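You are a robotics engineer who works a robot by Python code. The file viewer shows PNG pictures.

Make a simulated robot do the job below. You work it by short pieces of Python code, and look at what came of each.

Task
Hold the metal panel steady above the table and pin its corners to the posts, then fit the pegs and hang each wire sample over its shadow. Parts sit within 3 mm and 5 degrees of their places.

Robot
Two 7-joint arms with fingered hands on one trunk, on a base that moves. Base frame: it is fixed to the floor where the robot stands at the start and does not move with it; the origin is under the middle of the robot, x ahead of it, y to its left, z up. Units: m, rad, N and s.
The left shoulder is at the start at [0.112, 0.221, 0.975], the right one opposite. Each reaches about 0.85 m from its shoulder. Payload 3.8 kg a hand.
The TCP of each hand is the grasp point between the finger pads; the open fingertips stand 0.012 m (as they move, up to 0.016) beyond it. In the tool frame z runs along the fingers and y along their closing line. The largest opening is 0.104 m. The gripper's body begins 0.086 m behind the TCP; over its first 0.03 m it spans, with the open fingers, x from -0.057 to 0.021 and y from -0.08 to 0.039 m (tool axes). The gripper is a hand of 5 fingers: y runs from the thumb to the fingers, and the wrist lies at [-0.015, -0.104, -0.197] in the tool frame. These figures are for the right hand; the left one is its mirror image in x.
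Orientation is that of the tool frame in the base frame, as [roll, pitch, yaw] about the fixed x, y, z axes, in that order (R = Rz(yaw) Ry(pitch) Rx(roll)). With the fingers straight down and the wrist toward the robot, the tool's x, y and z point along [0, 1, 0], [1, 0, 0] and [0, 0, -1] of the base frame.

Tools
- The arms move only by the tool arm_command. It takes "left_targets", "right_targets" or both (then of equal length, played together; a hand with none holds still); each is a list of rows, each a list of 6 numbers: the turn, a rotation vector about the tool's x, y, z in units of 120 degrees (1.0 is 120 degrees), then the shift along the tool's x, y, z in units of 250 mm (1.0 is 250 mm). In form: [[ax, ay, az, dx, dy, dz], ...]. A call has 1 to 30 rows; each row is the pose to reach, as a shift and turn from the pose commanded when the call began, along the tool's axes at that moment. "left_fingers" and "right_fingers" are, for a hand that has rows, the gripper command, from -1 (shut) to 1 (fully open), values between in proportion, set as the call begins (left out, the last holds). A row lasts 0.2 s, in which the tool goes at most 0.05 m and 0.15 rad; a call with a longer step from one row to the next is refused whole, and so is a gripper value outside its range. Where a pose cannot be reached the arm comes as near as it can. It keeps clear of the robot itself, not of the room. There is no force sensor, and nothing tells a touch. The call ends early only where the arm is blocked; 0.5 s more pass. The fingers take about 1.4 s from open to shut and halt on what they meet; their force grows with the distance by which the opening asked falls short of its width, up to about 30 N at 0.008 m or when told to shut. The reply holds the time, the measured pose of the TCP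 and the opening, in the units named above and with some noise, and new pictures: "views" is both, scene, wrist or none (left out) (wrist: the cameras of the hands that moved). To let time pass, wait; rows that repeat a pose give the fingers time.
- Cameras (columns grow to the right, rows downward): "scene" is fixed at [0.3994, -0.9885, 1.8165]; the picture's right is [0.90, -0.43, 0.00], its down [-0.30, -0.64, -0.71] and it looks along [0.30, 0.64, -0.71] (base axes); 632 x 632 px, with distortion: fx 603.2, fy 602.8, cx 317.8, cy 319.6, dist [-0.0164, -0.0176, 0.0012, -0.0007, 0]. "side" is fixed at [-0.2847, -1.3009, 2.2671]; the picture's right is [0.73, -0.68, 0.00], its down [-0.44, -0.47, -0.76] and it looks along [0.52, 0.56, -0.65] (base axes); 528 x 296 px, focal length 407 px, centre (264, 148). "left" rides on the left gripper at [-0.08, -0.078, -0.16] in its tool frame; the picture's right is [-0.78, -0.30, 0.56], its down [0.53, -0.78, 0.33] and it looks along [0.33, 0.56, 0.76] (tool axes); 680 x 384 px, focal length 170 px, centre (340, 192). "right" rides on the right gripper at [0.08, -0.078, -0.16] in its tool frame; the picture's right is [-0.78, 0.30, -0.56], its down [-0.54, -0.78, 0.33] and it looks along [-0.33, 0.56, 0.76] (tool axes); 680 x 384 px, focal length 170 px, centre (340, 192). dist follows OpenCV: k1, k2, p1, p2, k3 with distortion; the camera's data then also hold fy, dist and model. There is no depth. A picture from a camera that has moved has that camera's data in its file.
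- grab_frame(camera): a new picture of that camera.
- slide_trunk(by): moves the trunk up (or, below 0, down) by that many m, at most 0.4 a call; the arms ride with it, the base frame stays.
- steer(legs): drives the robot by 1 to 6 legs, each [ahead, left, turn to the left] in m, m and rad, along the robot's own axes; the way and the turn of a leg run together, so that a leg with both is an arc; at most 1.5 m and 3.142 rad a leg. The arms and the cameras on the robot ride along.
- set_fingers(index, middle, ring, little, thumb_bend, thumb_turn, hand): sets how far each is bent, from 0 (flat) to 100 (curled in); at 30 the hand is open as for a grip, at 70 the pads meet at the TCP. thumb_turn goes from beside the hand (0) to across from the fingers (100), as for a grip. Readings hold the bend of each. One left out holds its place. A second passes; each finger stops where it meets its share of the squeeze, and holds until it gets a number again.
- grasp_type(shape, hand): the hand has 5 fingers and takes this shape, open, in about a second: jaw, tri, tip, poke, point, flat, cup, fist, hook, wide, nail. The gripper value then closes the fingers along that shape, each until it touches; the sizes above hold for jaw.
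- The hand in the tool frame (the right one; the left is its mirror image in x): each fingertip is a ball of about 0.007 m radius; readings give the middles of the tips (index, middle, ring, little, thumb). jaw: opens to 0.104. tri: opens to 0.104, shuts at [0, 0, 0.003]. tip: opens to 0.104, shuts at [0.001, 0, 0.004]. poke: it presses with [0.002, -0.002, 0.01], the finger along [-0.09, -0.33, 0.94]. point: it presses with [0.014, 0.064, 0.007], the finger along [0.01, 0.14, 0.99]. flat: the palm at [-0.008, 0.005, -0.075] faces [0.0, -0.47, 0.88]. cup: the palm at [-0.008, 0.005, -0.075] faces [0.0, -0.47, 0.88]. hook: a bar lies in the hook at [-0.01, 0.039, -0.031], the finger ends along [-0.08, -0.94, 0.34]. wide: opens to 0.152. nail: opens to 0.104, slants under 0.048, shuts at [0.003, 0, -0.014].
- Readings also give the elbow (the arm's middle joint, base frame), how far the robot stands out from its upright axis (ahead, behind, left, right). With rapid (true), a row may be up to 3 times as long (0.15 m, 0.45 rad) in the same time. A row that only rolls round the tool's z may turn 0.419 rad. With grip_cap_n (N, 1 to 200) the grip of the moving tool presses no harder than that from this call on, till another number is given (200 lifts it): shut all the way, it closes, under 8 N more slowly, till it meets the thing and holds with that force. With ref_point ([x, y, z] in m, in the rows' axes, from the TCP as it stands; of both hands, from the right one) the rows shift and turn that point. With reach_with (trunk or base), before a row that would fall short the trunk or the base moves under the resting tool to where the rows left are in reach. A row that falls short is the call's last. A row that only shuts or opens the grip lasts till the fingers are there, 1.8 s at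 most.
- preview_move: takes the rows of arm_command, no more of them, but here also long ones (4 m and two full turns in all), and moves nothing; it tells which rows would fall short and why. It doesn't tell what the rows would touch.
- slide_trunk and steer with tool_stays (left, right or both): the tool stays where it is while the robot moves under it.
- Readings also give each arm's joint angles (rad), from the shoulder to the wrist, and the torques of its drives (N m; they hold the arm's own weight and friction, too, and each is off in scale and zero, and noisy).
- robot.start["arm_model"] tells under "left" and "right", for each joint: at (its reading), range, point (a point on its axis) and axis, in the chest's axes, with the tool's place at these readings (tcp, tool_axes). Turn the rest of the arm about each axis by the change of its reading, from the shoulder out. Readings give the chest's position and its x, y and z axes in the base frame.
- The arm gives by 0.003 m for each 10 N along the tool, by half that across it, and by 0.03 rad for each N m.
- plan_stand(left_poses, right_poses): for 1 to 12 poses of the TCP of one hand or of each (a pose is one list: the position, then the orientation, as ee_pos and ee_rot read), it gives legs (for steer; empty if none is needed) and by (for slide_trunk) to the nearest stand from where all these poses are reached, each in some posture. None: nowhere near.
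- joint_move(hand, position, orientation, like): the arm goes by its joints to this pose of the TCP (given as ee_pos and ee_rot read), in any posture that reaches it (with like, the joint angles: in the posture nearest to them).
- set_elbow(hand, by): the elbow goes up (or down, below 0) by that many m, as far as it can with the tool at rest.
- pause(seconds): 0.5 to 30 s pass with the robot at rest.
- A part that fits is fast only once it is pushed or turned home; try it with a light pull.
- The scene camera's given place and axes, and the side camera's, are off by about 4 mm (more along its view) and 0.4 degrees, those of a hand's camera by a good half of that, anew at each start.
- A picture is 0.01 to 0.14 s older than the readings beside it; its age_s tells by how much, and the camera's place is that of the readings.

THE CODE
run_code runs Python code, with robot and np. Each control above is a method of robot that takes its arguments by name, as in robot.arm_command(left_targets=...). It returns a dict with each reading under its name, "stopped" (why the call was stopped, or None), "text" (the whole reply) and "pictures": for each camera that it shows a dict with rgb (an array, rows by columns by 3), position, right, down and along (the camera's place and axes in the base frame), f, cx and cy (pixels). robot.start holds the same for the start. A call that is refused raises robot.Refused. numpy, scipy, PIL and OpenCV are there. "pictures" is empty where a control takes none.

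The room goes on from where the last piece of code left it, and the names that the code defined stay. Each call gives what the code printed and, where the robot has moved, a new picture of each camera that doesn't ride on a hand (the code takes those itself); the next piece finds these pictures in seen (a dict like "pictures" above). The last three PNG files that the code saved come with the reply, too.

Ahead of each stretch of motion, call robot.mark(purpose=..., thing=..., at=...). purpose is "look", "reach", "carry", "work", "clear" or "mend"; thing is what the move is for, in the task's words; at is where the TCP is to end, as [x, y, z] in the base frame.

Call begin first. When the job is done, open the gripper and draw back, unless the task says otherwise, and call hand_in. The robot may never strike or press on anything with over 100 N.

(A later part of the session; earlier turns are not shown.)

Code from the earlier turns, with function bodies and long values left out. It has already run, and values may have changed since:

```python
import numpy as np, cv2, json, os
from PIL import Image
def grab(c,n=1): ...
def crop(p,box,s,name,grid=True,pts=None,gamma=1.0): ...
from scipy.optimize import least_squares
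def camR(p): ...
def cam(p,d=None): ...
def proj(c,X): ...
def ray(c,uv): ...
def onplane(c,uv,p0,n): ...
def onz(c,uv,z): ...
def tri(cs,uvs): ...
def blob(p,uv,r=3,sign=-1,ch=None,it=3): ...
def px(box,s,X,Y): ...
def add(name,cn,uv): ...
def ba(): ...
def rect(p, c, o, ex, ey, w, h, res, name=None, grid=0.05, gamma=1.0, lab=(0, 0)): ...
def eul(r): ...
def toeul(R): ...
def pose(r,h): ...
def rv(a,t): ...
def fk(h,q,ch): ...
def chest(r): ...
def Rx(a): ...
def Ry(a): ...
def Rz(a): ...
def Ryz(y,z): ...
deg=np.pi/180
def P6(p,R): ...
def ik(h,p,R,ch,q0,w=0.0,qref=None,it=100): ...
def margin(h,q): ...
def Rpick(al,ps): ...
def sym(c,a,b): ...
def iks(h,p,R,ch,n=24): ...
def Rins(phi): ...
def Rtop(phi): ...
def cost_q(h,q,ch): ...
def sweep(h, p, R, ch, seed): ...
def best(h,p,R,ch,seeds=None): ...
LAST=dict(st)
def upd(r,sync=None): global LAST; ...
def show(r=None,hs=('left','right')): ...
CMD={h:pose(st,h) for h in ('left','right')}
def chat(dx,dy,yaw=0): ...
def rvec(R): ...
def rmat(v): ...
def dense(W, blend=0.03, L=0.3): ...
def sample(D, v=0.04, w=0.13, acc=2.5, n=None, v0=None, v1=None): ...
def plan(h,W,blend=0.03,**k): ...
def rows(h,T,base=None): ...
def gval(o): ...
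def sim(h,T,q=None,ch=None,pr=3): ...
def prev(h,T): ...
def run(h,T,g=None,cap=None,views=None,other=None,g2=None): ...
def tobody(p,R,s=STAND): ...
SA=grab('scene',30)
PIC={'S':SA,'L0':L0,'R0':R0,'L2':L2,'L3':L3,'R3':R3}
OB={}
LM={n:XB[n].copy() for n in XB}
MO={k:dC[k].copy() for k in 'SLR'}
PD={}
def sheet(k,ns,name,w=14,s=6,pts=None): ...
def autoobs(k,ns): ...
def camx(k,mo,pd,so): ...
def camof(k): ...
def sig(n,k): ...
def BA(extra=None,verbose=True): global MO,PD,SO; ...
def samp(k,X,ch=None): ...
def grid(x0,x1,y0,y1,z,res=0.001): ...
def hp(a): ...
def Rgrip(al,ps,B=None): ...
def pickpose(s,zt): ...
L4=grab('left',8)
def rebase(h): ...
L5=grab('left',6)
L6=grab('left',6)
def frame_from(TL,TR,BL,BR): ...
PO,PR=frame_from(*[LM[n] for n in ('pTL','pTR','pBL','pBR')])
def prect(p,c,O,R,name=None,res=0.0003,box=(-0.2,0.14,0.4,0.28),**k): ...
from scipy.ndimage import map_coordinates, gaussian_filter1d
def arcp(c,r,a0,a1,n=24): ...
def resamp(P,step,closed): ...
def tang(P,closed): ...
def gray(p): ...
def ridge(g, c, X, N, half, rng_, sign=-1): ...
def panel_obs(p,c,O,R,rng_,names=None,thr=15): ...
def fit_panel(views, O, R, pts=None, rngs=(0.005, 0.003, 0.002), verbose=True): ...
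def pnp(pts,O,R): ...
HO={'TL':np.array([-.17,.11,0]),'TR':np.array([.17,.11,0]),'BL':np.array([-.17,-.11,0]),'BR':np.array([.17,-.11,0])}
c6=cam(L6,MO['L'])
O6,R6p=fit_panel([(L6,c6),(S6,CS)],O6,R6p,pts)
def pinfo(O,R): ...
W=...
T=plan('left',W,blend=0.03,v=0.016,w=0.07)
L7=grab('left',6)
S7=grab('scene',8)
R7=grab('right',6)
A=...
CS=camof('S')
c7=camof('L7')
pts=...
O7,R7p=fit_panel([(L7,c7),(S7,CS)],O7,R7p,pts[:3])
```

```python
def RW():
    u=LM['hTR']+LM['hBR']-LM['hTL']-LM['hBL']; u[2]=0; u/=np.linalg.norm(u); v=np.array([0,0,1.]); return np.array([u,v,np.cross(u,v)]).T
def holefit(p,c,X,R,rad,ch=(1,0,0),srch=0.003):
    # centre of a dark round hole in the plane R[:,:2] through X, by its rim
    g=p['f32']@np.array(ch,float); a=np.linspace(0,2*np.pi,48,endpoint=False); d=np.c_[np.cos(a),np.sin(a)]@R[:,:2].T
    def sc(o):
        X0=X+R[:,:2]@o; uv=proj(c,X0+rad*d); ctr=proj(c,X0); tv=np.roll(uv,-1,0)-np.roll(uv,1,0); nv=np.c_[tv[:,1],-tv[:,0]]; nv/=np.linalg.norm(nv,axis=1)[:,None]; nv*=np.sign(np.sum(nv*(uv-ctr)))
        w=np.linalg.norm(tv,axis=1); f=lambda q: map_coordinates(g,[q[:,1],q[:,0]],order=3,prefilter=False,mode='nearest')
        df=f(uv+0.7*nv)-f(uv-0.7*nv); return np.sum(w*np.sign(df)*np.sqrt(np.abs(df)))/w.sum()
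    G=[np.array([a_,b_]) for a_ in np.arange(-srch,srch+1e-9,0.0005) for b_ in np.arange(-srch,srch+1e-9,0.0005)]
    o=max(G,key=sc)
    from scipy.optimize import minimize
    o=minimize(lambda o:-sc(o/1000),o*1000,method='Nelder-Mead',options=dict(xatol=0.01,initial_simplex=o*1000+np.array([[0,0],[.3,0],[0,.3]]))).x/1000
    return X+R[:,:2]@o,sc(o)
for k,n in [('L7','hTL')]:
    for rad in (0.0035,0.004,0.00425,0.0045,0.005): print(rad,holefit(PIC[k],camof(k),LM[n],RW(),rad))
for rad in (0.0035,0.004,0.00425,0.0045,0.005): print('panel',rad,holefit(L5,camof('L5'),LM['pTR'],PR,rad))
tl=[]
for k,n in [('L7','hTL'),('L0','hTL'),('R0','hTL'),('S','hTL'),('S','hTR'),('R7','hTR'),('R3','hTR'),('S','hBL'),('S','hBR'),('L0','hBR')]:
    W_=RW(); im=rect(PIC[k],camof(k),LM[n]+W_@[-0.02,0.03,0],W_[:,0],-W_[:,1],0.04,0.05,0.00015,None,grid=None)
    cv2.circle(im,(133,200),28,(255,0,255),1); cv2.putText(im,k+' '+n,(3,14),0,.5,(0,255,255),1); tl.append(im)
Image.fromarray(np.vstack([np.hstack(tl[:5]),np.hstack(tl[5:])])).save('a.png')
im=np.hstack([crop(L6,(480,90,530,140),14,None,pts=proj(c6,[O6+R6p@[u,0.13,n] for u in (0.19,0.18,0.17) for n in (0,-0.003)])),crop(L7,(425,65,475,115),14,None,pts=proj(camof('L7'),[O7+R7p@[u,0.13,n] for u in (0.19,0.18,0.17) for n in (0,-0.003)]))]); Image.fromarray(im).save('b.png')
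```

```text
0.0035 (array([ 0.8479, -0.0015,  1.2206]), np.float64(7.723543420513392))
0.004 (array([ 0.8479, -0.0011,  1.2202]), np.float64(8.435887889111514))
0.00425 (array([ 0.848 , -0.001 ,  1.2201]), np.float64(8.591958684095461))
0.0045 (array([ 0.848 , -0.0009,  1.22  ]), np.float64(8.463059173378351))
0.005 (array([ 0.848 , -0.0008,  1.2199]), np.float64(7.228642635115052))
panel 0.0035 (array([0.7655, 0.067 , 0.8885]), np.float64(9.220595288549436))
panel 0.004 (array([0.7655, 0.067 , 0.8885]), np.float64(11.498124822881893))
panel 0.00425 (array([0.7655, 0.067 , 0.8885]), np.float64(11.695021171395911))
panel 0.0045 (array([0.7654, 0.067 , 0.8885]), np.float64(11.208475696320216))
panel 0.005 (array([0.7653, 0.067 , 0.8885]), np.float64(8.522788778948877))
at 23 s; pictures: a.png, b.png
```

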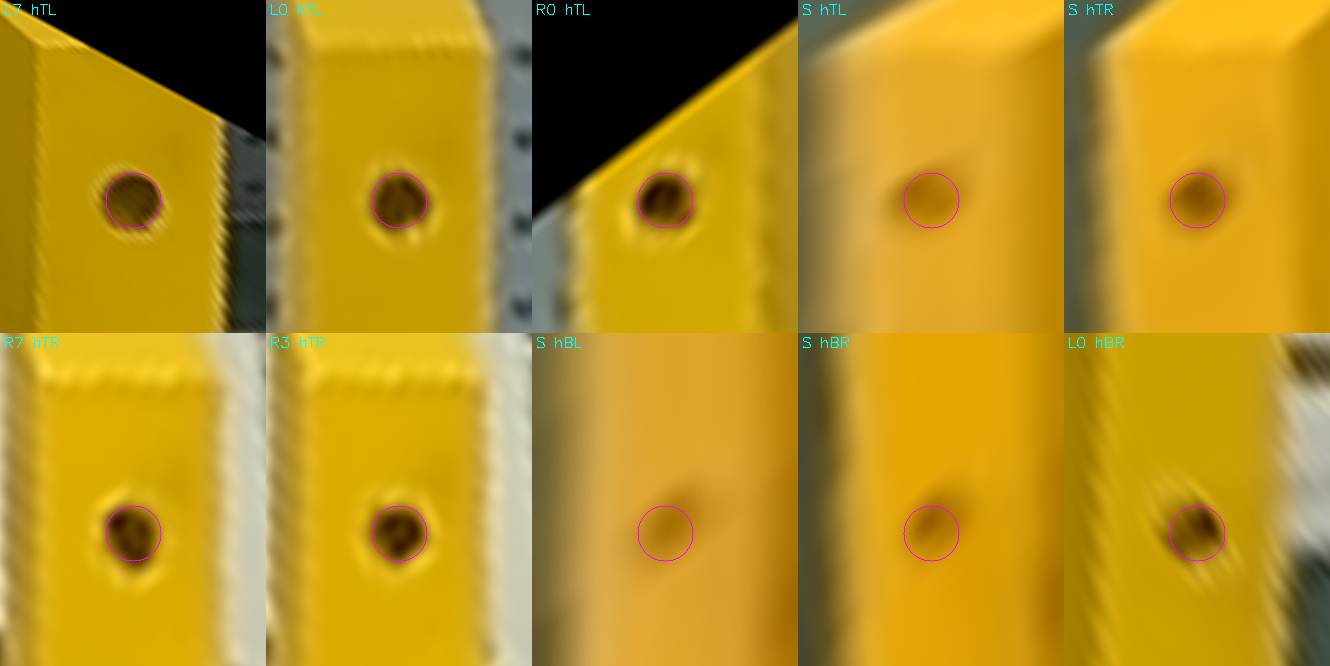

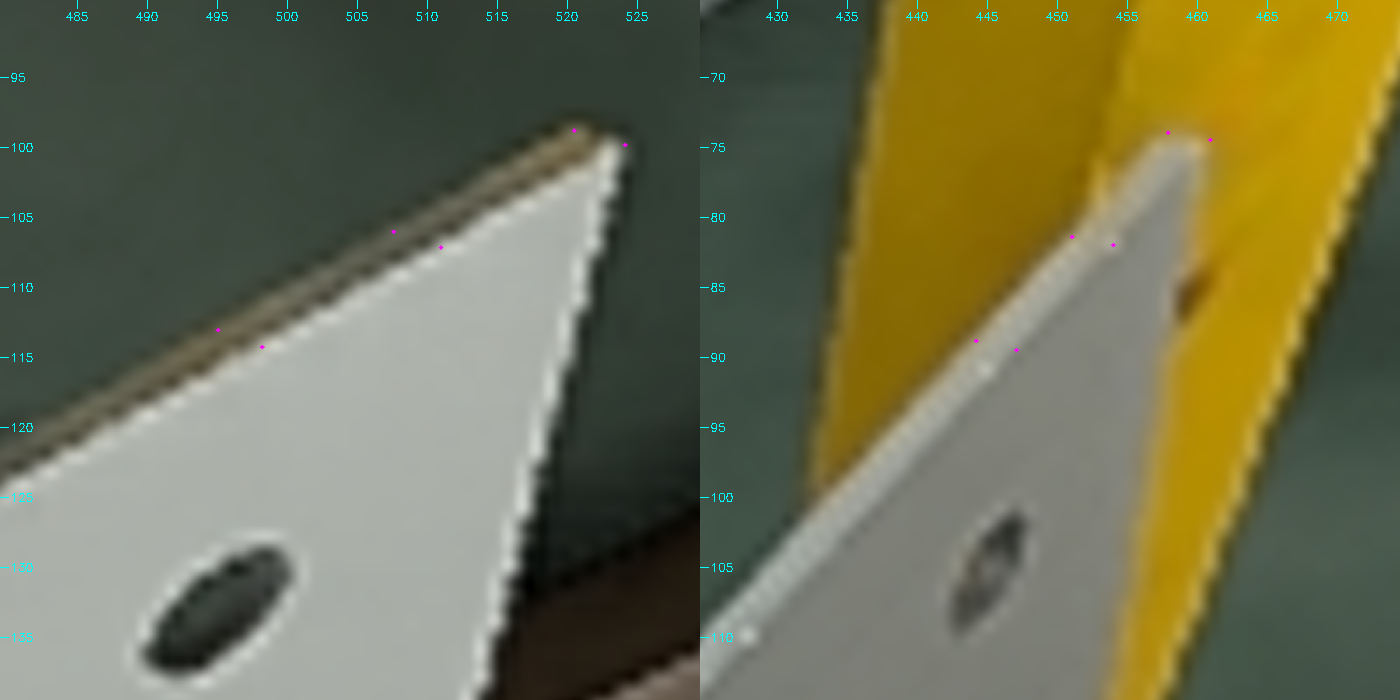

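```python
del OB[('hBR','L7')]
for (n,k) in list(OB)+[('hTL','S')]:
    if n[0]=='h': X,sc=holefit(PIC[k],camof(k),LM[n],RW(),0.0042,srch=0.002); OB[(n,k)]=proj(camof(k),X)
    if n[0]=='p' and k not in('R3',): X,sc=holefit(PIC[k],camof(k),LM[n],PR,0.0042,srch=0.002); OB[(n,k)]=proj(camof(k),X)
def sig(n,k): return (0.4 if n[0] in 'cfrtm' else 0.2)*(1.6 if k in('L3','L4','L5') and n[0] in 'fr' else 1)
ex=lambda X: np.array([np.linalg.norm(X['hTL']-X['hTR'])-0.34,np.linalg.norm(X['hTL']-X['hBL'])-0.22])/0.0001
s=BA(ex); CS=camof('S')
for n in ['hTL','hTR','hBL','hBR']: print(n,LM[n])
WR=RW(); WO=(LM['hTL']+LM['hTR']+LM['hBL']+LM['hBR'])/4+0.003*WR[:,2]; print(WO,WR)
O7,R7p=fit_panel([(L7,camof('L7')),(S7,CS)],O7,R7p)
pl,Rl=pose(LAST,'left'); Gp,GR=(pl-O7)@R7p,R7p.T@Rl
def handfor(O,R): return O+R@Gp,R@GR
rebase('left')
Rt=WR@Rx(3*deg)
pf,Rf=handfor(WO,WR); Rf=handfor(WO,Rt)[1]; print(pf,toeul(Rf),'panel v axis',Rt[:,1])
W=[([0.762,0.13,1.21],Rf),([0.762,-0.11,1.225],Rf),(pf+WR[:,2]*0.028,Rf)]
T=plan('left',W,blend=[0.04,0.04],v=0.025,w=0.08,acc=3.5); print(len(T)); sim('left',T,pr=3); r=prev('left',T)
for p,R in T[::2]:
    Rp=R@GR.T; O=p-Rp@Gp; print(np.round(p,3),'right corners',np.round(O+Rp@[.19,.13,0],3),np.round(O+Rp@[.19,-.13,0],3))
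```

```text
rms 0.5775994480020247 357
{'S': array([ 2.8, -1.3,  2.2,  0.3, -2.2,  4.7]), 'L': array([ 3.4, -0.5, -0.4,  0. , -0.1,  0.2]), 'R': array([-0.2, -3. ,  4.1,  1.9, -0.2, -0.3]), 'D': array([-0.,  0.,  0., -0., -0.,  0.])}
stand [-0.6  0.4 -0.9]
L0 [-0.8  0.2  1.  -0.   0.2 -0.1]
L2 [ 0.4  0.8 -0.3  0.2 -0.1 -0.8]
L3 [ 1.4 -1.1  0.4 -0.3 -0.2  0.6]
L4 [ 0.9 -0.3  0.2  0.1 -0.5  0.2]
L5 [-1.5 -0.1 -0.9  0.   0.6  0. ]
L7 [-0.   0.4 -0.4 -0.1  0.1 -0. ]
R0 [-0.8 -0.4 -0.1 -0.4  0.1 -0.1]
R3 [-0.3  0.8  0.3  0.5  0.2  0.6]
R7 [ 1.2 -0.7  0.3  0.1 -0.3 -0.5]
  outlier fL2 R0 [-0.9  0.5]
  outlier fL3 L0 [1.  0.8]
  outlier fR2 R0 [-0.3 -1.1]
  outlier fL4 R3 [-0.1  1.2]
hTL [ 0.8479 -0.0013  1.2199]
hTR [ 0.8339 -0.341   1.2198]
hBL [ 0.8479 -0.0013  0.9999]
hBR [ 0.834  -0.3411  1.    ]
[ 0.8379 -0.1711  1.1099] [[-0.041   0.     -0.9992]
 [-0.9992  0.      0.041 ]
 [ 0.      1.      0.    ]]
panel fit n [602, 565] median res px 0.04
[ 0.8355 -0.1697  1.2139] [3.1347 0.1259 1.156 ] panel v axis [-0.0523  0.0021  0.9986]
21
2 [0.761 0.186 1.188] [ 1.33  1.46 -0.9   2.28  1.42 -1.52  1.12] m 0.23 dq 0.03 e 0.0000 elbow [0.56 0.53 1.28]
5 [0.762 0.143 1.204] [ 1.36  1.34 -0.89  2.27  1.37 -1.49  0.99] m 0.24 dq 0.05 e 0.0000 elbow [0.59 0.51 1.27]
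8 [0.762 0.07  1.214] [ 1.42  1.06 -0.95  2.19  1.25 -1.58  1.05] m 0.33 dq 0.10 e 0.0000 elbow [0.64 0.44 1.27]
11 [ 0.762 -0.004  1.218] [ 1.49  0.79 -1.04  2.04  1.14 -1.64  1.13] m 0.36 dq 0.09 e 0.0000 elbow [0.68 0.37 1.27]
14 [ 0.762 -0.077  1.223] [ 1.55  0.54 -1.11  1.85  1.06 -1.65  1.17] m 0.35 dq 0.08 e 0.0000 elbow [0.69 0.3  1.28]
17 [ 0.788 -0.144  1.219] [ 1.59  0.33 -1.17  1.55  1.   -1.58  1.12] m 0.43 dq 0.11 e 0.0000 elbow [0.69 0.24 1.29]
20 [ 0.808 -0.169  1.214] [ 1.6   0.25 -1.19  1.4   0.98 -1.52  1.06] m 0.48 dq 0.02 e 0.0000 elbow [0.68 0.21 1.29]
every row is in reach
left fingertips at the last pose, as now bent (base frame): [[0.816, -0.177, 1.212], [0.818, -0.162, 1.21], [0.82, -0.144, 1.213], [0.833, -0.132, 1.222], [0.805, -0.169, 1.213]]
[0.76  0.201 1.181] right corners [0.826 0.021 1.202] [0.794 0.017 0.944]
[0.761 0.186 1.188] right corners [0.811 0.001 1.211] [ 0.788 -0.002  0.952]
[0.761 0.158 1.199] right corners [ 0.784 -0.032  1.224] [ 0.779 -0.032  0.964]
[0.762 0.119 1.209] right corners [ 0.759 -0.072  1.236] [ 0.77  -0.073  0.976]
[0.762 0.07  1.214] right corners [ 0.755 -0.121  1.24 ] [ 0.769 -0.122  0.98 ]
[0.762 0.021 1.217] right corners [ 0.755 -0.17   1.243] [ 0.769 -0.171  0.983]
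[ 0.762 -0.028  1.22 ] right corners [ 0.755 -0.219  1.246] [ 0.769 -0.22   0.986]
[ 0.762 -0.077  1.223] right corners [ 0.755 -0.269  1.249] [ 0.769 -0.269  0.989]
[ 0.775 -0.124  1.222] right corners [ 0.768 -0.316  1.248] [ 0.782 -0.316  0.988]
[ 0.799 -0.158  1.216] right corners [ 0.792 -0.349  1.242] [ 0.806 -0.349  0.982]
[ 0.808 -0.169  1.214] right corners [ 0.801 -0.36   1.24 ] [ 0.814 -0.36   0.98 ]
at 23 s; pictures: scene, side
```

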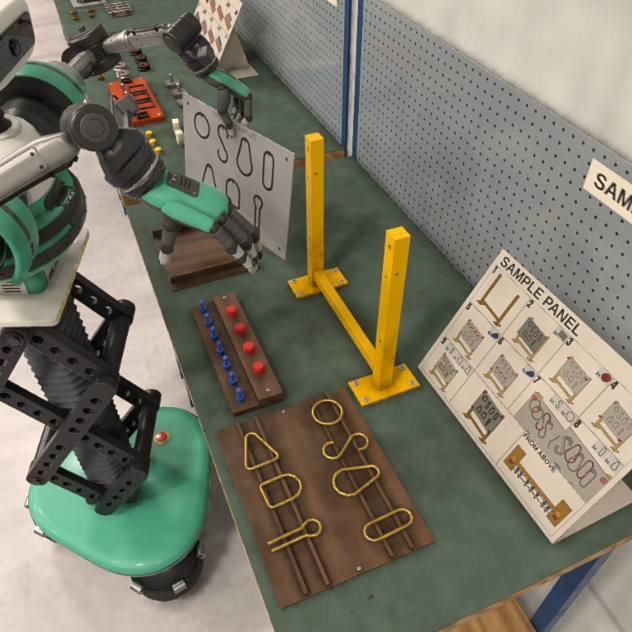

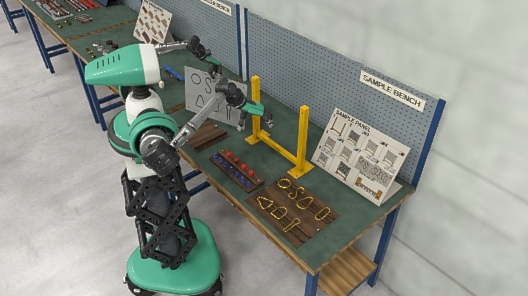

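```python
robot.mark(purpose='carry',thing='metal panel',at=[float(x) for x in pf])
run('left',T); show(hs=['left']); print(LAST['left_fingertips'])
def snap(cs=('scene','left','right'),n=6):
    out=[]
    for c in cs: p=grab(c,n*(2 if c=='scene' else 1)); p['st']=LAST; out.append(p)
    return out
S8,L8,R8=snap()
crop(L8,(0,0,680,384),2,'a.png',gamma=0.8); crop(S8,(240,60,440,400),3.5,'b.png',gamma=0.8); crop(R8,(0,0,400,300),3,'c.png',gamma=0.8);
def guess():
    pl,Rl=pose(LAST,'left'); Rp=Rl@GR.T; return pl-Rp@Gp,Rp
O8,R8p=guess(); O8,R8p=fit_panel([(L8,cam(L8,MO['L'])),(S8,CS),(R8,cam(R8,MO['R']))],O8,R8p,rngs=(0.008,0.005,0.003,0.002)); pinfo(O8,R8p)
def holeerr(O,R):
    for n in HO: print(n,np.round((O+R@HO[n]-WO-WR@HO[n])@WR*1e3,2),end='  ')
    print()
holeerr(O8,R8p)
```

```text
left [ 0.8069 -0.1699  1.2144] [3.133 0.127 1.16 ] open 0.0021  dev mm [-0.6 -1.3  0.5] mrad [-2. -1.  4.]
   q [1.628, 0.265, -1.223, 1.408, 1.007, -1.508, 1.084] tau [21.05, 0.33, 10.25, 1.96, -1.17, 1.19, 0.13] bend [68.0, 71.0, 73.0, 71.0, 73.0, 100.0]
t 28.2 base [0.2955, 0.0839, -0.395] chest [0.2772, 0.0908, 1.2775] [0.9243, -0.3803, -0.0331]
[[-0.0069, 0.0122, 0.0029], [0.0135, 0.0053, 0.003], [0.0261, -0.0003, -0.0037], [0.0415, 0.0063, -0.0134], [0.0006, -0.0027, 0.0023]]
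panel fit n [610, 566, 633] median res px 0.11
O [ 0.8072 -0.168   1.1096] 
 [[-0.0544  0.0213 -0.9983]
 [-0.9984 -0.0164  0.0541]
 [-0.0152  0.9996  0.0222]]
tilt 88.45867770079427 TCP in panel [0.0003 0.1048 0.0026] 
tool axes in panel
 [[-0.9276  0.3476  0.1368]
 [-0.1331  0.0346 -0.9905]
 [-0.3491 -0.937   0.0142]]
bottom corners [0.8148 0.0238 0.9825] [ 0.7941 -0.3556  0.9767]
tips in panel
 [[ 0.0113  0.1033 -0.0064]
 [-0.01    0.1002 -0.0071]
 [-0.0245  0.105  -0.0063]
 [-0.0378  0.1128 -0.018 ]
 [-0.0009  0.1023  0.0049]]
TL [-0.05  2.27 26.07]  TR [-0.12 -2.91 30.65]  BL [-3.47  2.35 30.9 ]  BR [-3.54 -2.83 35.48]
at 28 s; pictures: scene, side, a.png, b.png, c.png
```

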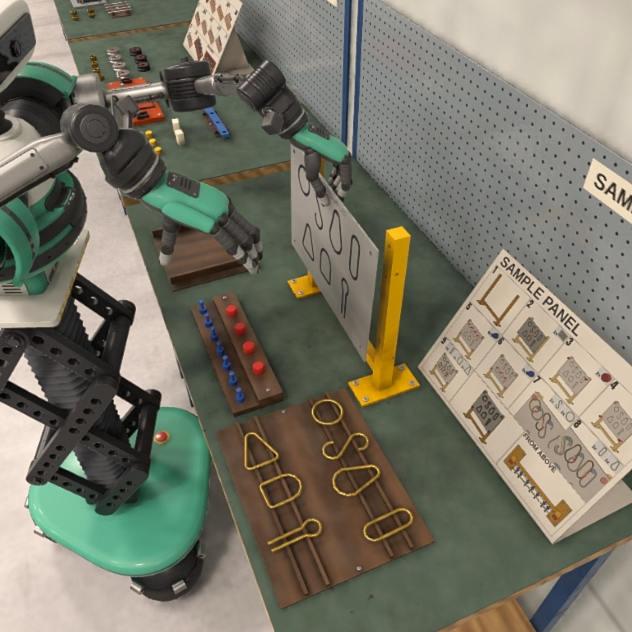

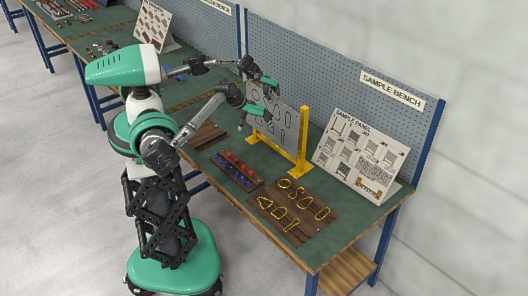

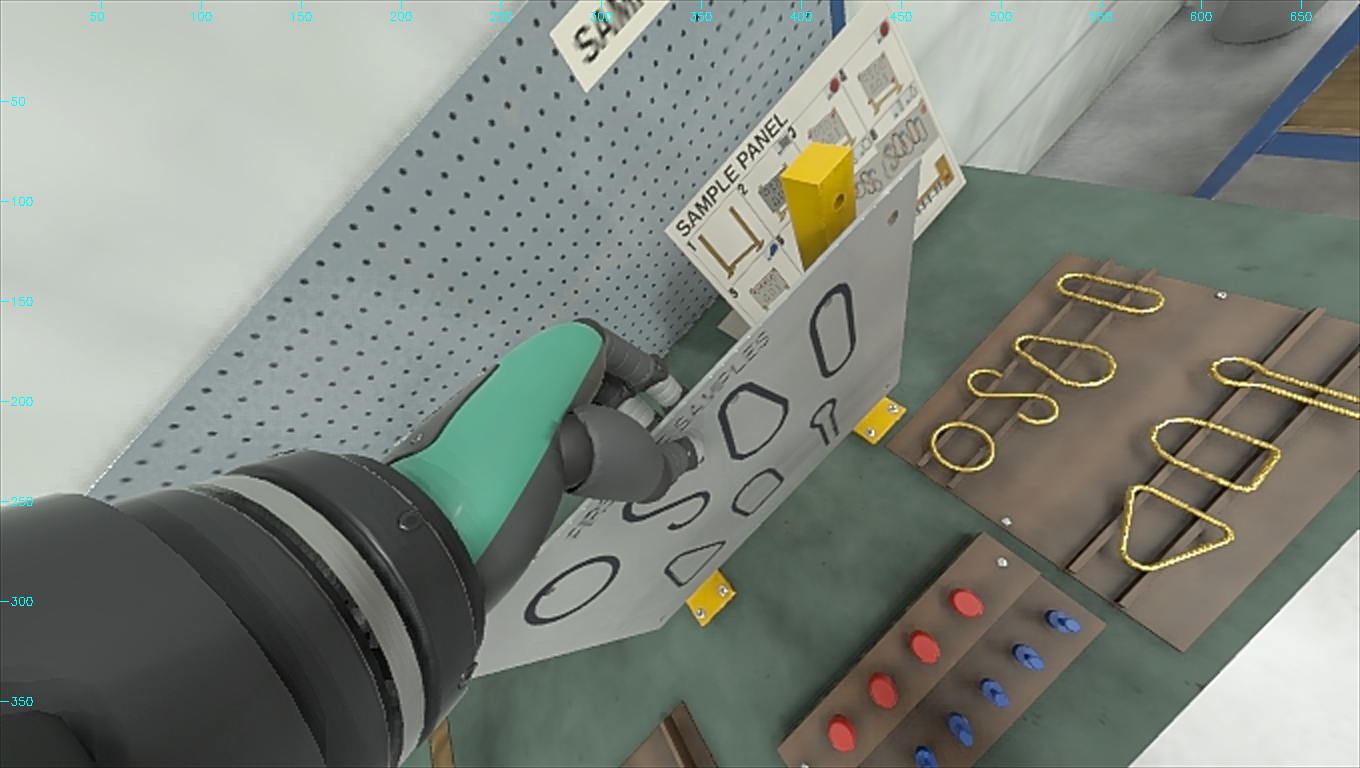

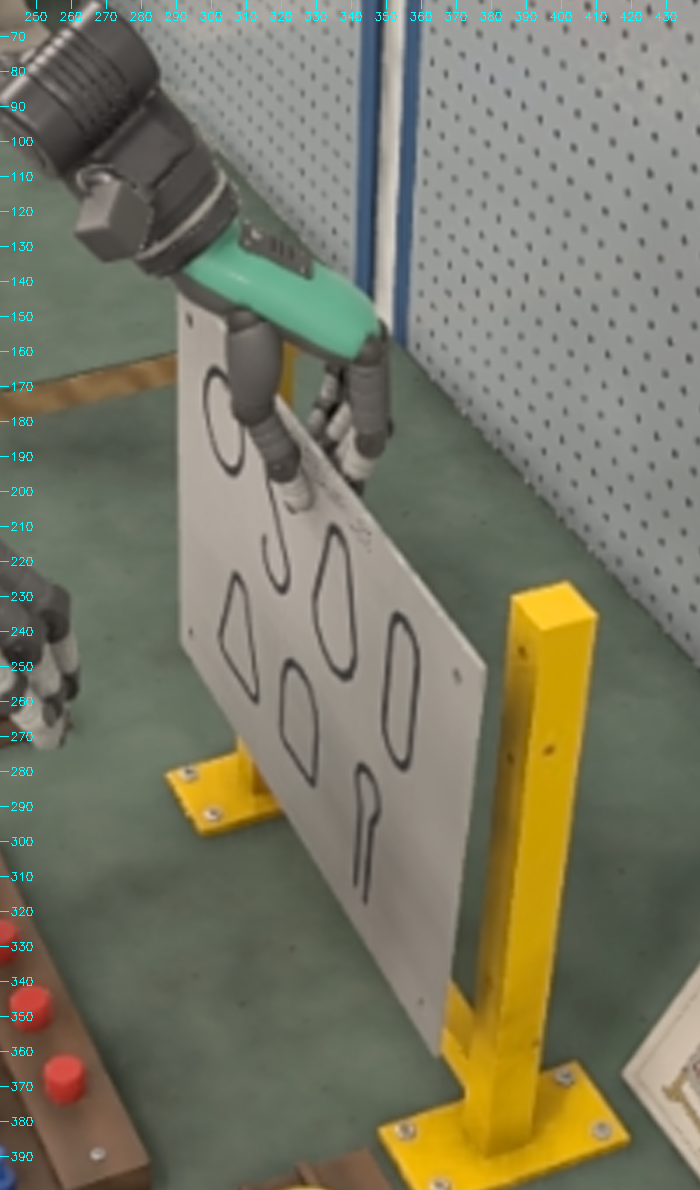

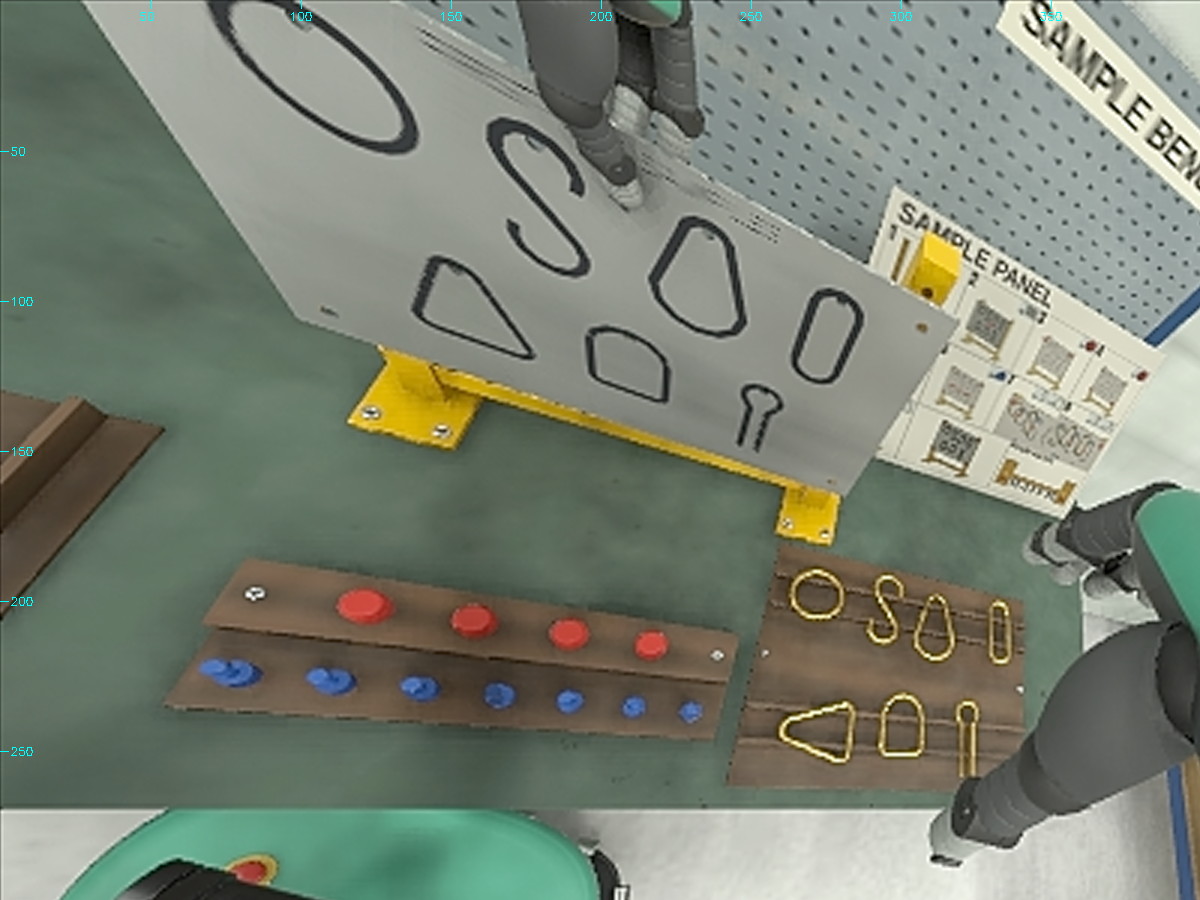

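```python
PIC['L8']=L8; PIC['R8']=R8
A={'L8':['fR1','fR2','fL1','fL2','rk2','tr1'],'R8':['fL1','fL2','fR1','fR2','rk1','rk2','tr1']}
for k,ns in A.items(): autoobs(k,ns)
X,sc=holefit(L8,camof('L8'),LM['hTR'],RW(),0.0042); print((X-LM['hTR'])*1e3,sc); OB[('hTR','L8')]=proj(camof('L8'),X)
s=BA(ex); CS=camof('S'); WR=RW(); WO=(LM['hTL']+LM['hTR']+LM['hBL']+LM['hBR'])/4+0.003*WR[:,2]; print(WO,WR[:,0])
for vs in ([(L8,camof('L8'))],[(S8,CS)],[(R8,camof('R8'))],[(L8,camof('L8')),(S8,CS),(R8,camof('R8'))]):
    O,R=fit_panel(vs,O8,R8p,rngs=(0.003,0.002)); holeerr(O,R)
O8,R8p=O,R
```

```text
[0.0028 0.0674 1.1892] 6.318664543895061
rms 0.5724467662939806 397
{'S': array([ 2.8, -1.6,  2. ,  0.4, -2.4,  4.4]), 'L': array([ 3.8, -0.7, -0.8,  0.2,  0.4,  0.1]), 'R': array([-0.2, -3. ,  3.9,  2.1, -0.1, -0.4]), 'D': array([-0., -0.,  0.,  0.,  0., -0.])}
stand [-0.7  0.3 -0.8]
L0 [-0.8  0.1  1.  -0.1  0.1 -0.2]
L2 [ 0.4  0.8 -0.3  0.2 -0.2 -0.7]
L3 [ 1.3 -1.1  0.5 -0.3 -0.2  0.5]
L4 [ 0.8 -0.3  0.2  0.1 -0.5  0.2]
L5 [-1.6 -0.1 -0.9 -0.   0.6 -0. ]
L7 [ 0.   0.4 -0.3 -0.2 -0.  -0.2]
L8 [ 0.1 -0.  -0.2  0.2  0.3  0.4]
R0 [-0.6 -0.5 -0.1 -0.4  0.1 -0.2]
R3 [-0.2  0.7  0.2  0.5  0.1  0.5]
R7 [ 1.3 -0.8  0.3  0.2 -0.4 -0.7]
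R8 [-0.3  0.2  0.1 -0.1  0.1  0.2]
  outlier fL2 R0 [-0.9  0.4]
  outlier fL3 L0 [1.  0.8]
  outlier fR2 R0 [-0.3 -1. ]
  outlier fL4 R3 [-0.1  1.2]
[ 0.8377 -0.1711  1.1101] [-0.0405 -0.9992  0.    ]
panel fit n [611] median res px 0.04
TL [ 0.06  1.96 26.4 ]  TR [-0.01 -3.24 30.98]  BL [-3.37  2.03 30.89]  BR [-3.44 -3.17 35.47]  
panel fit n [569] median res px 0.06
TL [-0.73  0.89 25.9 ]  TR [-0.8  -4.1  30.21]  BL [-4.02  0.97 30.79]  BR [-4.09 -4.02 35.1 ]  
panel fit n [634] median res px 0.04
TL [-0.08  1.4  25.96]  TR [-0.15 -3.74 29.96]  BL [-3.46  1.48 30.89]  BR [-3.52 -3.65 34.88]  
panel fit n [613, 571, 633] median res px 0.06
TL [ 0.06  1.79 26.3 ]  TR [-0.01 -3.38 30.76]  BL [-3.35  1.86 30.97]  BR [-3.41 -3.31 35.43]
at 28 s; pictures: none, as the robot has not moved
```

```python
pl,Rl=pose(LAST,'left'); Gp,GR=(pl-O8)@R8p,R8p.T@Rl
dR=WR@R8p.T
pt=WO+WR@Gp-WR[:,2]*0.0005; Rt=WR@Rx(2.5*deg)@WR.T@dR@Rl
pc,Rc=CMD['left']; tgt=(pc+(pt-pl),Rt@Rl.T@Rc)
T=plan('left',[(tgt[0]+WR[:,2]*0.008,tgt[1]),tgt],blend=0.003,v=0.007,w=0.02,acc=1.5,v1=(0.003,0.006)); print(len(T))
run('left',T); show(hs=['left']); print(LAST['left_fingertips'])
S9,L9,R9=snap()
def locate(k,p,ns):
    # pose of a hand picture from fixed landmarks, with the readings as prior
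    PIC[k]=p; PD[k]=np.zeros(6); autoobs(k,ns); U=np.array([OB[(n,k)] for n in ns]); X=np.array([LM[n] for n in ns])
    f=lambda d: np.r_[((proj(cam(p,MO[k[0]]+d),X)-U)/0.35).ravel(),d/np.array([.0015]*3+[.0008]*3)]
    s=least_squares(f,np.zeros(6),loss='soft_l1',x_scale=0.001); PD[k]=s.x
    for n in ns: del OB[(n,k)]
    return camof(k)
cL=locate('L9',L9,['rk2','tr1','fR2','fL1']); cR=locate('R9',R9,['fL1','fL2','fR1','fR2','rk1','rk2','tr1']); print(PD['L9'],PD['R9'])
O9,R9p=guess()
for vs in ([(L9,cL)],[(S9,CS)],[(R9,cR)],[(L9,cL),(S9,CS),(R9,cR)]):
    O,R=fit_panel(vs,O9,R9p,rngs=(0.006,0.003,0.002)); holeerr(O,R)
O9,R9p=O,R; pinfo(O,R)
crop(L9,(380,50,500,170),9,'a.png',gamma=0.8); crop(S9,(270,110,440,400),4,'b.png',gamma=0.8); crop(R9,(280,60,340,120),14,'c.png',gamma=0.8);
```

```text
8
left [ 0.836  -0.1699  1.2154] [3.067 0.12  1.164] open 0.0021  dev mm [-0.6 -0.1  0.7] mrad [-3.  0.  4.]
   q [1.627, 0.269, -1.234, 1.361, 0.949, -1.447, 1.052] tau [22.21, 0.75, 10.37, 0.74, -2.04, 1.6, 0.11] bend [68.0, 71.0, 73.0, 71.0, 73.0, 100.0]
t 30.1 base [0.2954, 0.084, -0.395] chest [0.2754, 0.0914, 1.2781] [0.9242, -0.3804, -0.0323]
[[-0.0069, 0.0122, 0.0029], [0.0124, 0.0041, 0.0031], [0.0261, -0.0003, -0.0037], [0.0415, 0.0063, -0.0134], [0.0006, -0.0027, 0.0023]]
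[-0.0004 -0.0001  0.     -0.0001  0.0002 -0.0001] [ 0.0006 -0.0003  0.0001 -0.0005 -0.0003  0.0002]
panel fit n [631] median res px 0.04
TL [-0.8   1.89  0.86]  TR [-0.8   0.85  0.51]  BL [-1.47  1.89  0.54]  BR [-1.48  0.85  0.19]  
panel fit n [582] median res px 0.06
TL [-2.26  0.53 -0.39]  TR [-2.26 -1.06 -0.59]  BL [-3.29  0.54 -0.55]  BR [-3.29 -1.06 -0.75]  
panel fit n [626] median res px 0.04
TL [-1.31  0.92 -0.67]  TR [-1.32 -0.27 -1.7 ]  BL [-2.08  0.92 -0.14]  BR [-2.09 -0.27 -1.17]  
panel fit n [632, 586, 626] median res px 0.09
TL [-0.85  1.86  0.58]  TR [-0.85  0.7   0.37]  BL [-1.6   1.86  0.37]  BR [-1.61  0.7   0.16]  
O [ 0.8374 -0.1698  1.1114] 
 [[-0.0399 -0.0011 -0.9992]
 [-0.9992 -0.0034  0.0399]
 [-0.0034  1.     -0.001 ]]
tilt 89.7957859882683 TCP in panel [-0.0002  0.104   0.0013] 
tool axes in panel
 [[-0.9263  0.3492  0.1416]
 [-0.1232  0.0743 -0.9896]
 [-0.3561 -0.9341 -0.0258]]
bottom corners [0.8451 0.0205 0.9821] [ 0.8299 -0.3592  0.9808]
tips in panel
 [[ 0.0108  0.1029 -0.0077]
 [-0.0098  0.0997 -0.0071]
 [-0.025   0.1044 -0.0076]
 [-0.0384  0.1126 -0.019 ]
 [-0.0014  0.1014  0.0035]]
at 30 s; pictures: scene, side, a.png, b.png, c.png
```

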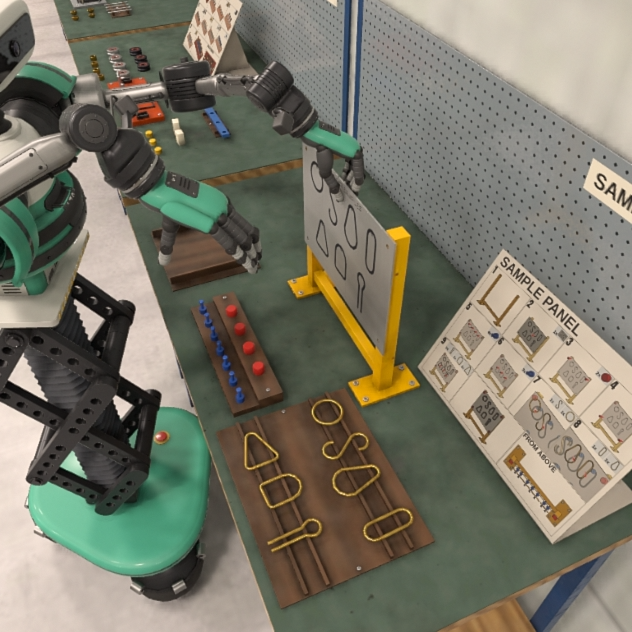

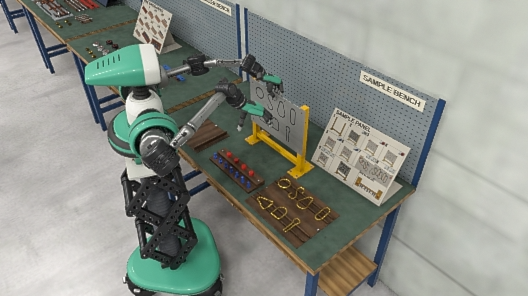

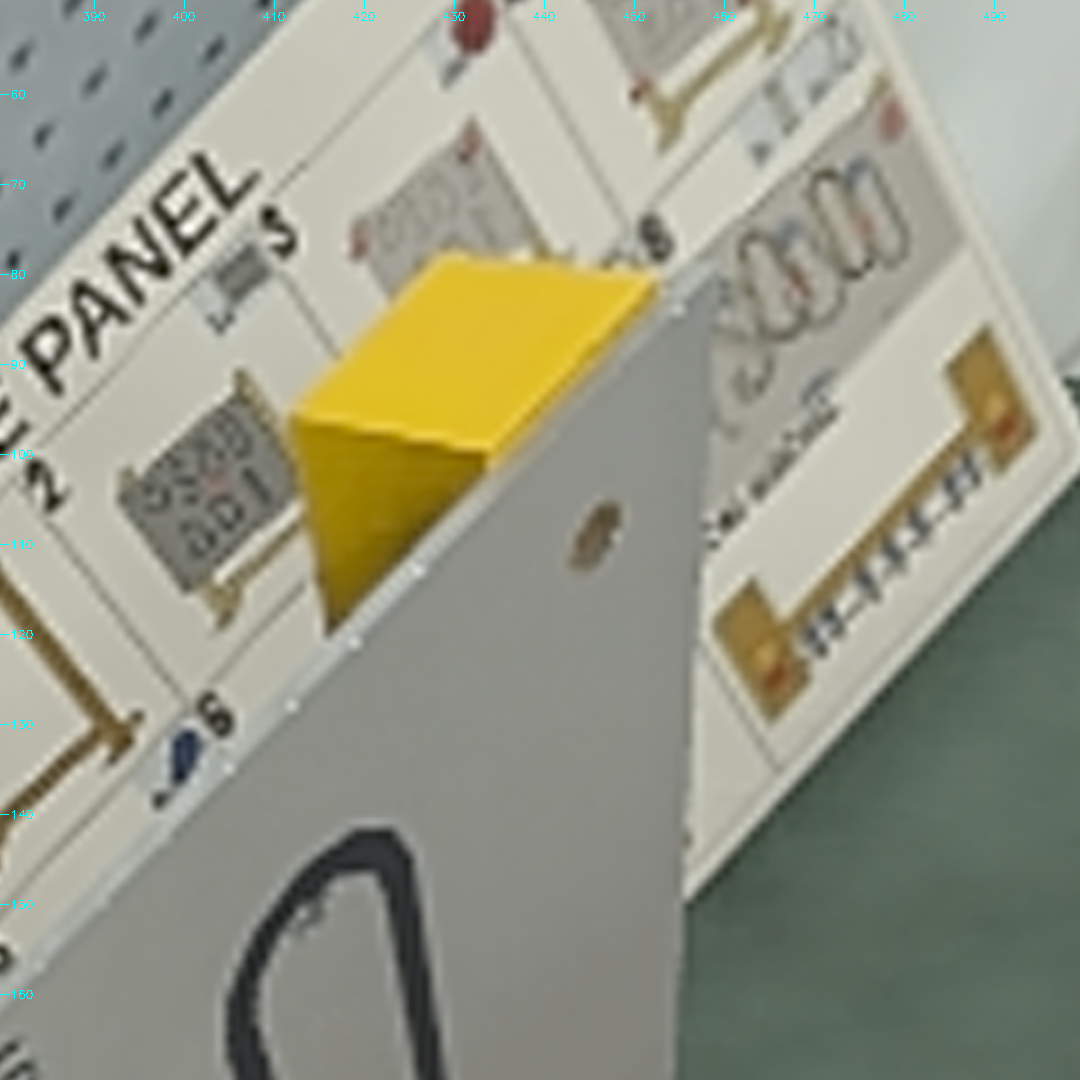

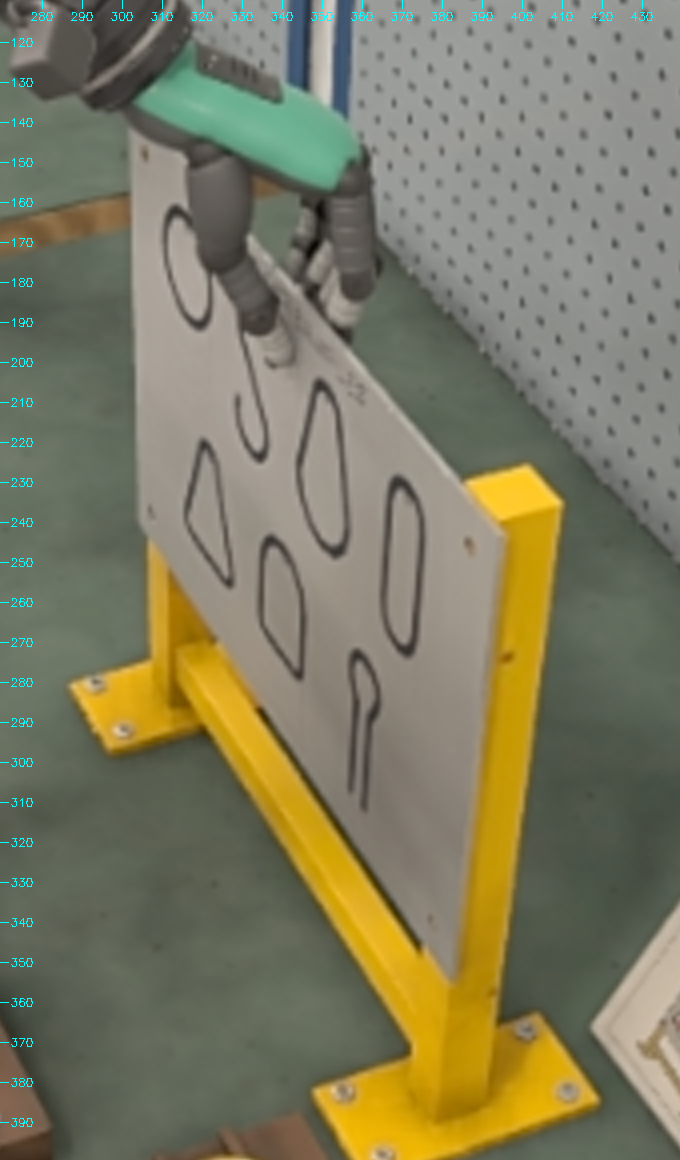

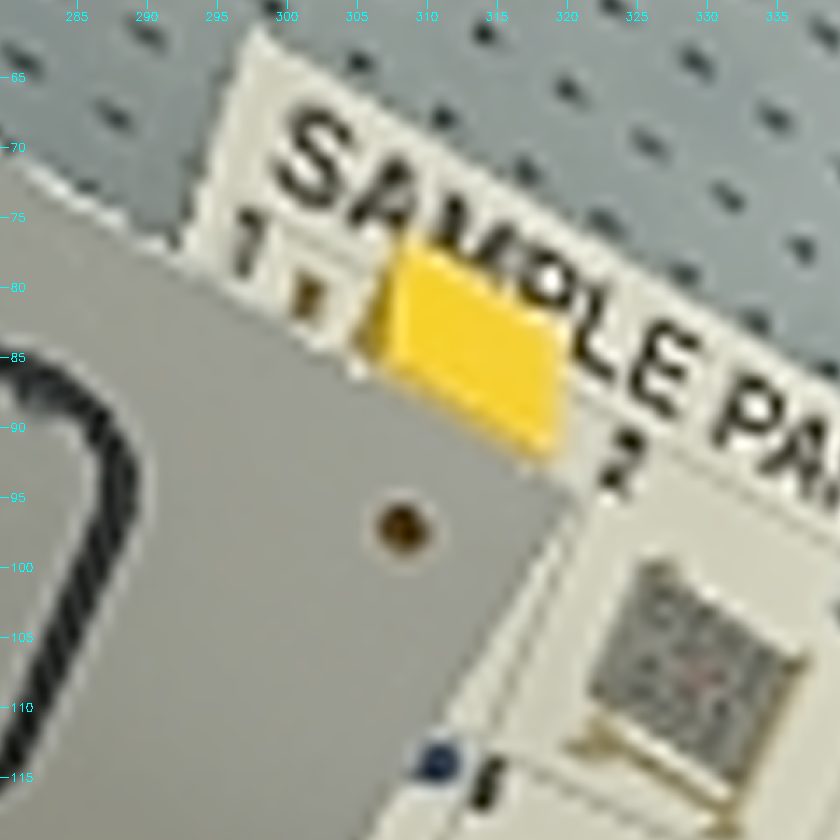

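```python
import contourpy
```

```text
Traceback (most recent call last):
  File "code40", line 2, in <module>
    import contourpy
ModuleNotFoundError: No module named 'contourpy'
at 30 s; pictures: none, as the robot has not moved
```

```python
im=np.vstack([crop(L6,(490,110,680,215),7,None,gamma=0.8),crop(L4,(525,170,680,290),7,None,gamma=0.8)[:, :1085].copy() if False else np.pad(crop(L4,(525,170,680,290),7,None,gamma=0.8),((0,0),(0,245),(0,0)))]); Image.fromarray(im).save('a.png')
src=np.float32([px((410,240),5,465,45),px((410,240),5,38,635),px((410,240),5,712,1520)])
cd=[tri([CS,camof('R3')],[src[0],[297.5,62]])[0],onz(CS,src[1],0.8605),onz(CS,src[2],0.8605)]; print(cd)
ex_=cd[2]-cd[1]; wc=np.linalg.norm(ex_); ex_/=wc; ey_=cd[1]-cd[0]; ey_-=ex_*(ex_@ey_); hc=np.linalg.norm(ey_); ey_/=hc; print(wc,hc)
rect(SA,CS,cd[1]-ey_*hc*0.66+ex_*wc*0.48,ex_,ey_,wc*0.52,hc*0.66,0.00018,'b.png',grid=None);
```

```text
[array([ 1.0904, -0.3335,  1.1237]), array([ 0.9422, -0.3293,  0.8605]), array([ 0.9371, -0.7515,  0.8605])]
0.4221913415173734 0.30211030441627174
at 30 s; pictures: a.png, b.png
```

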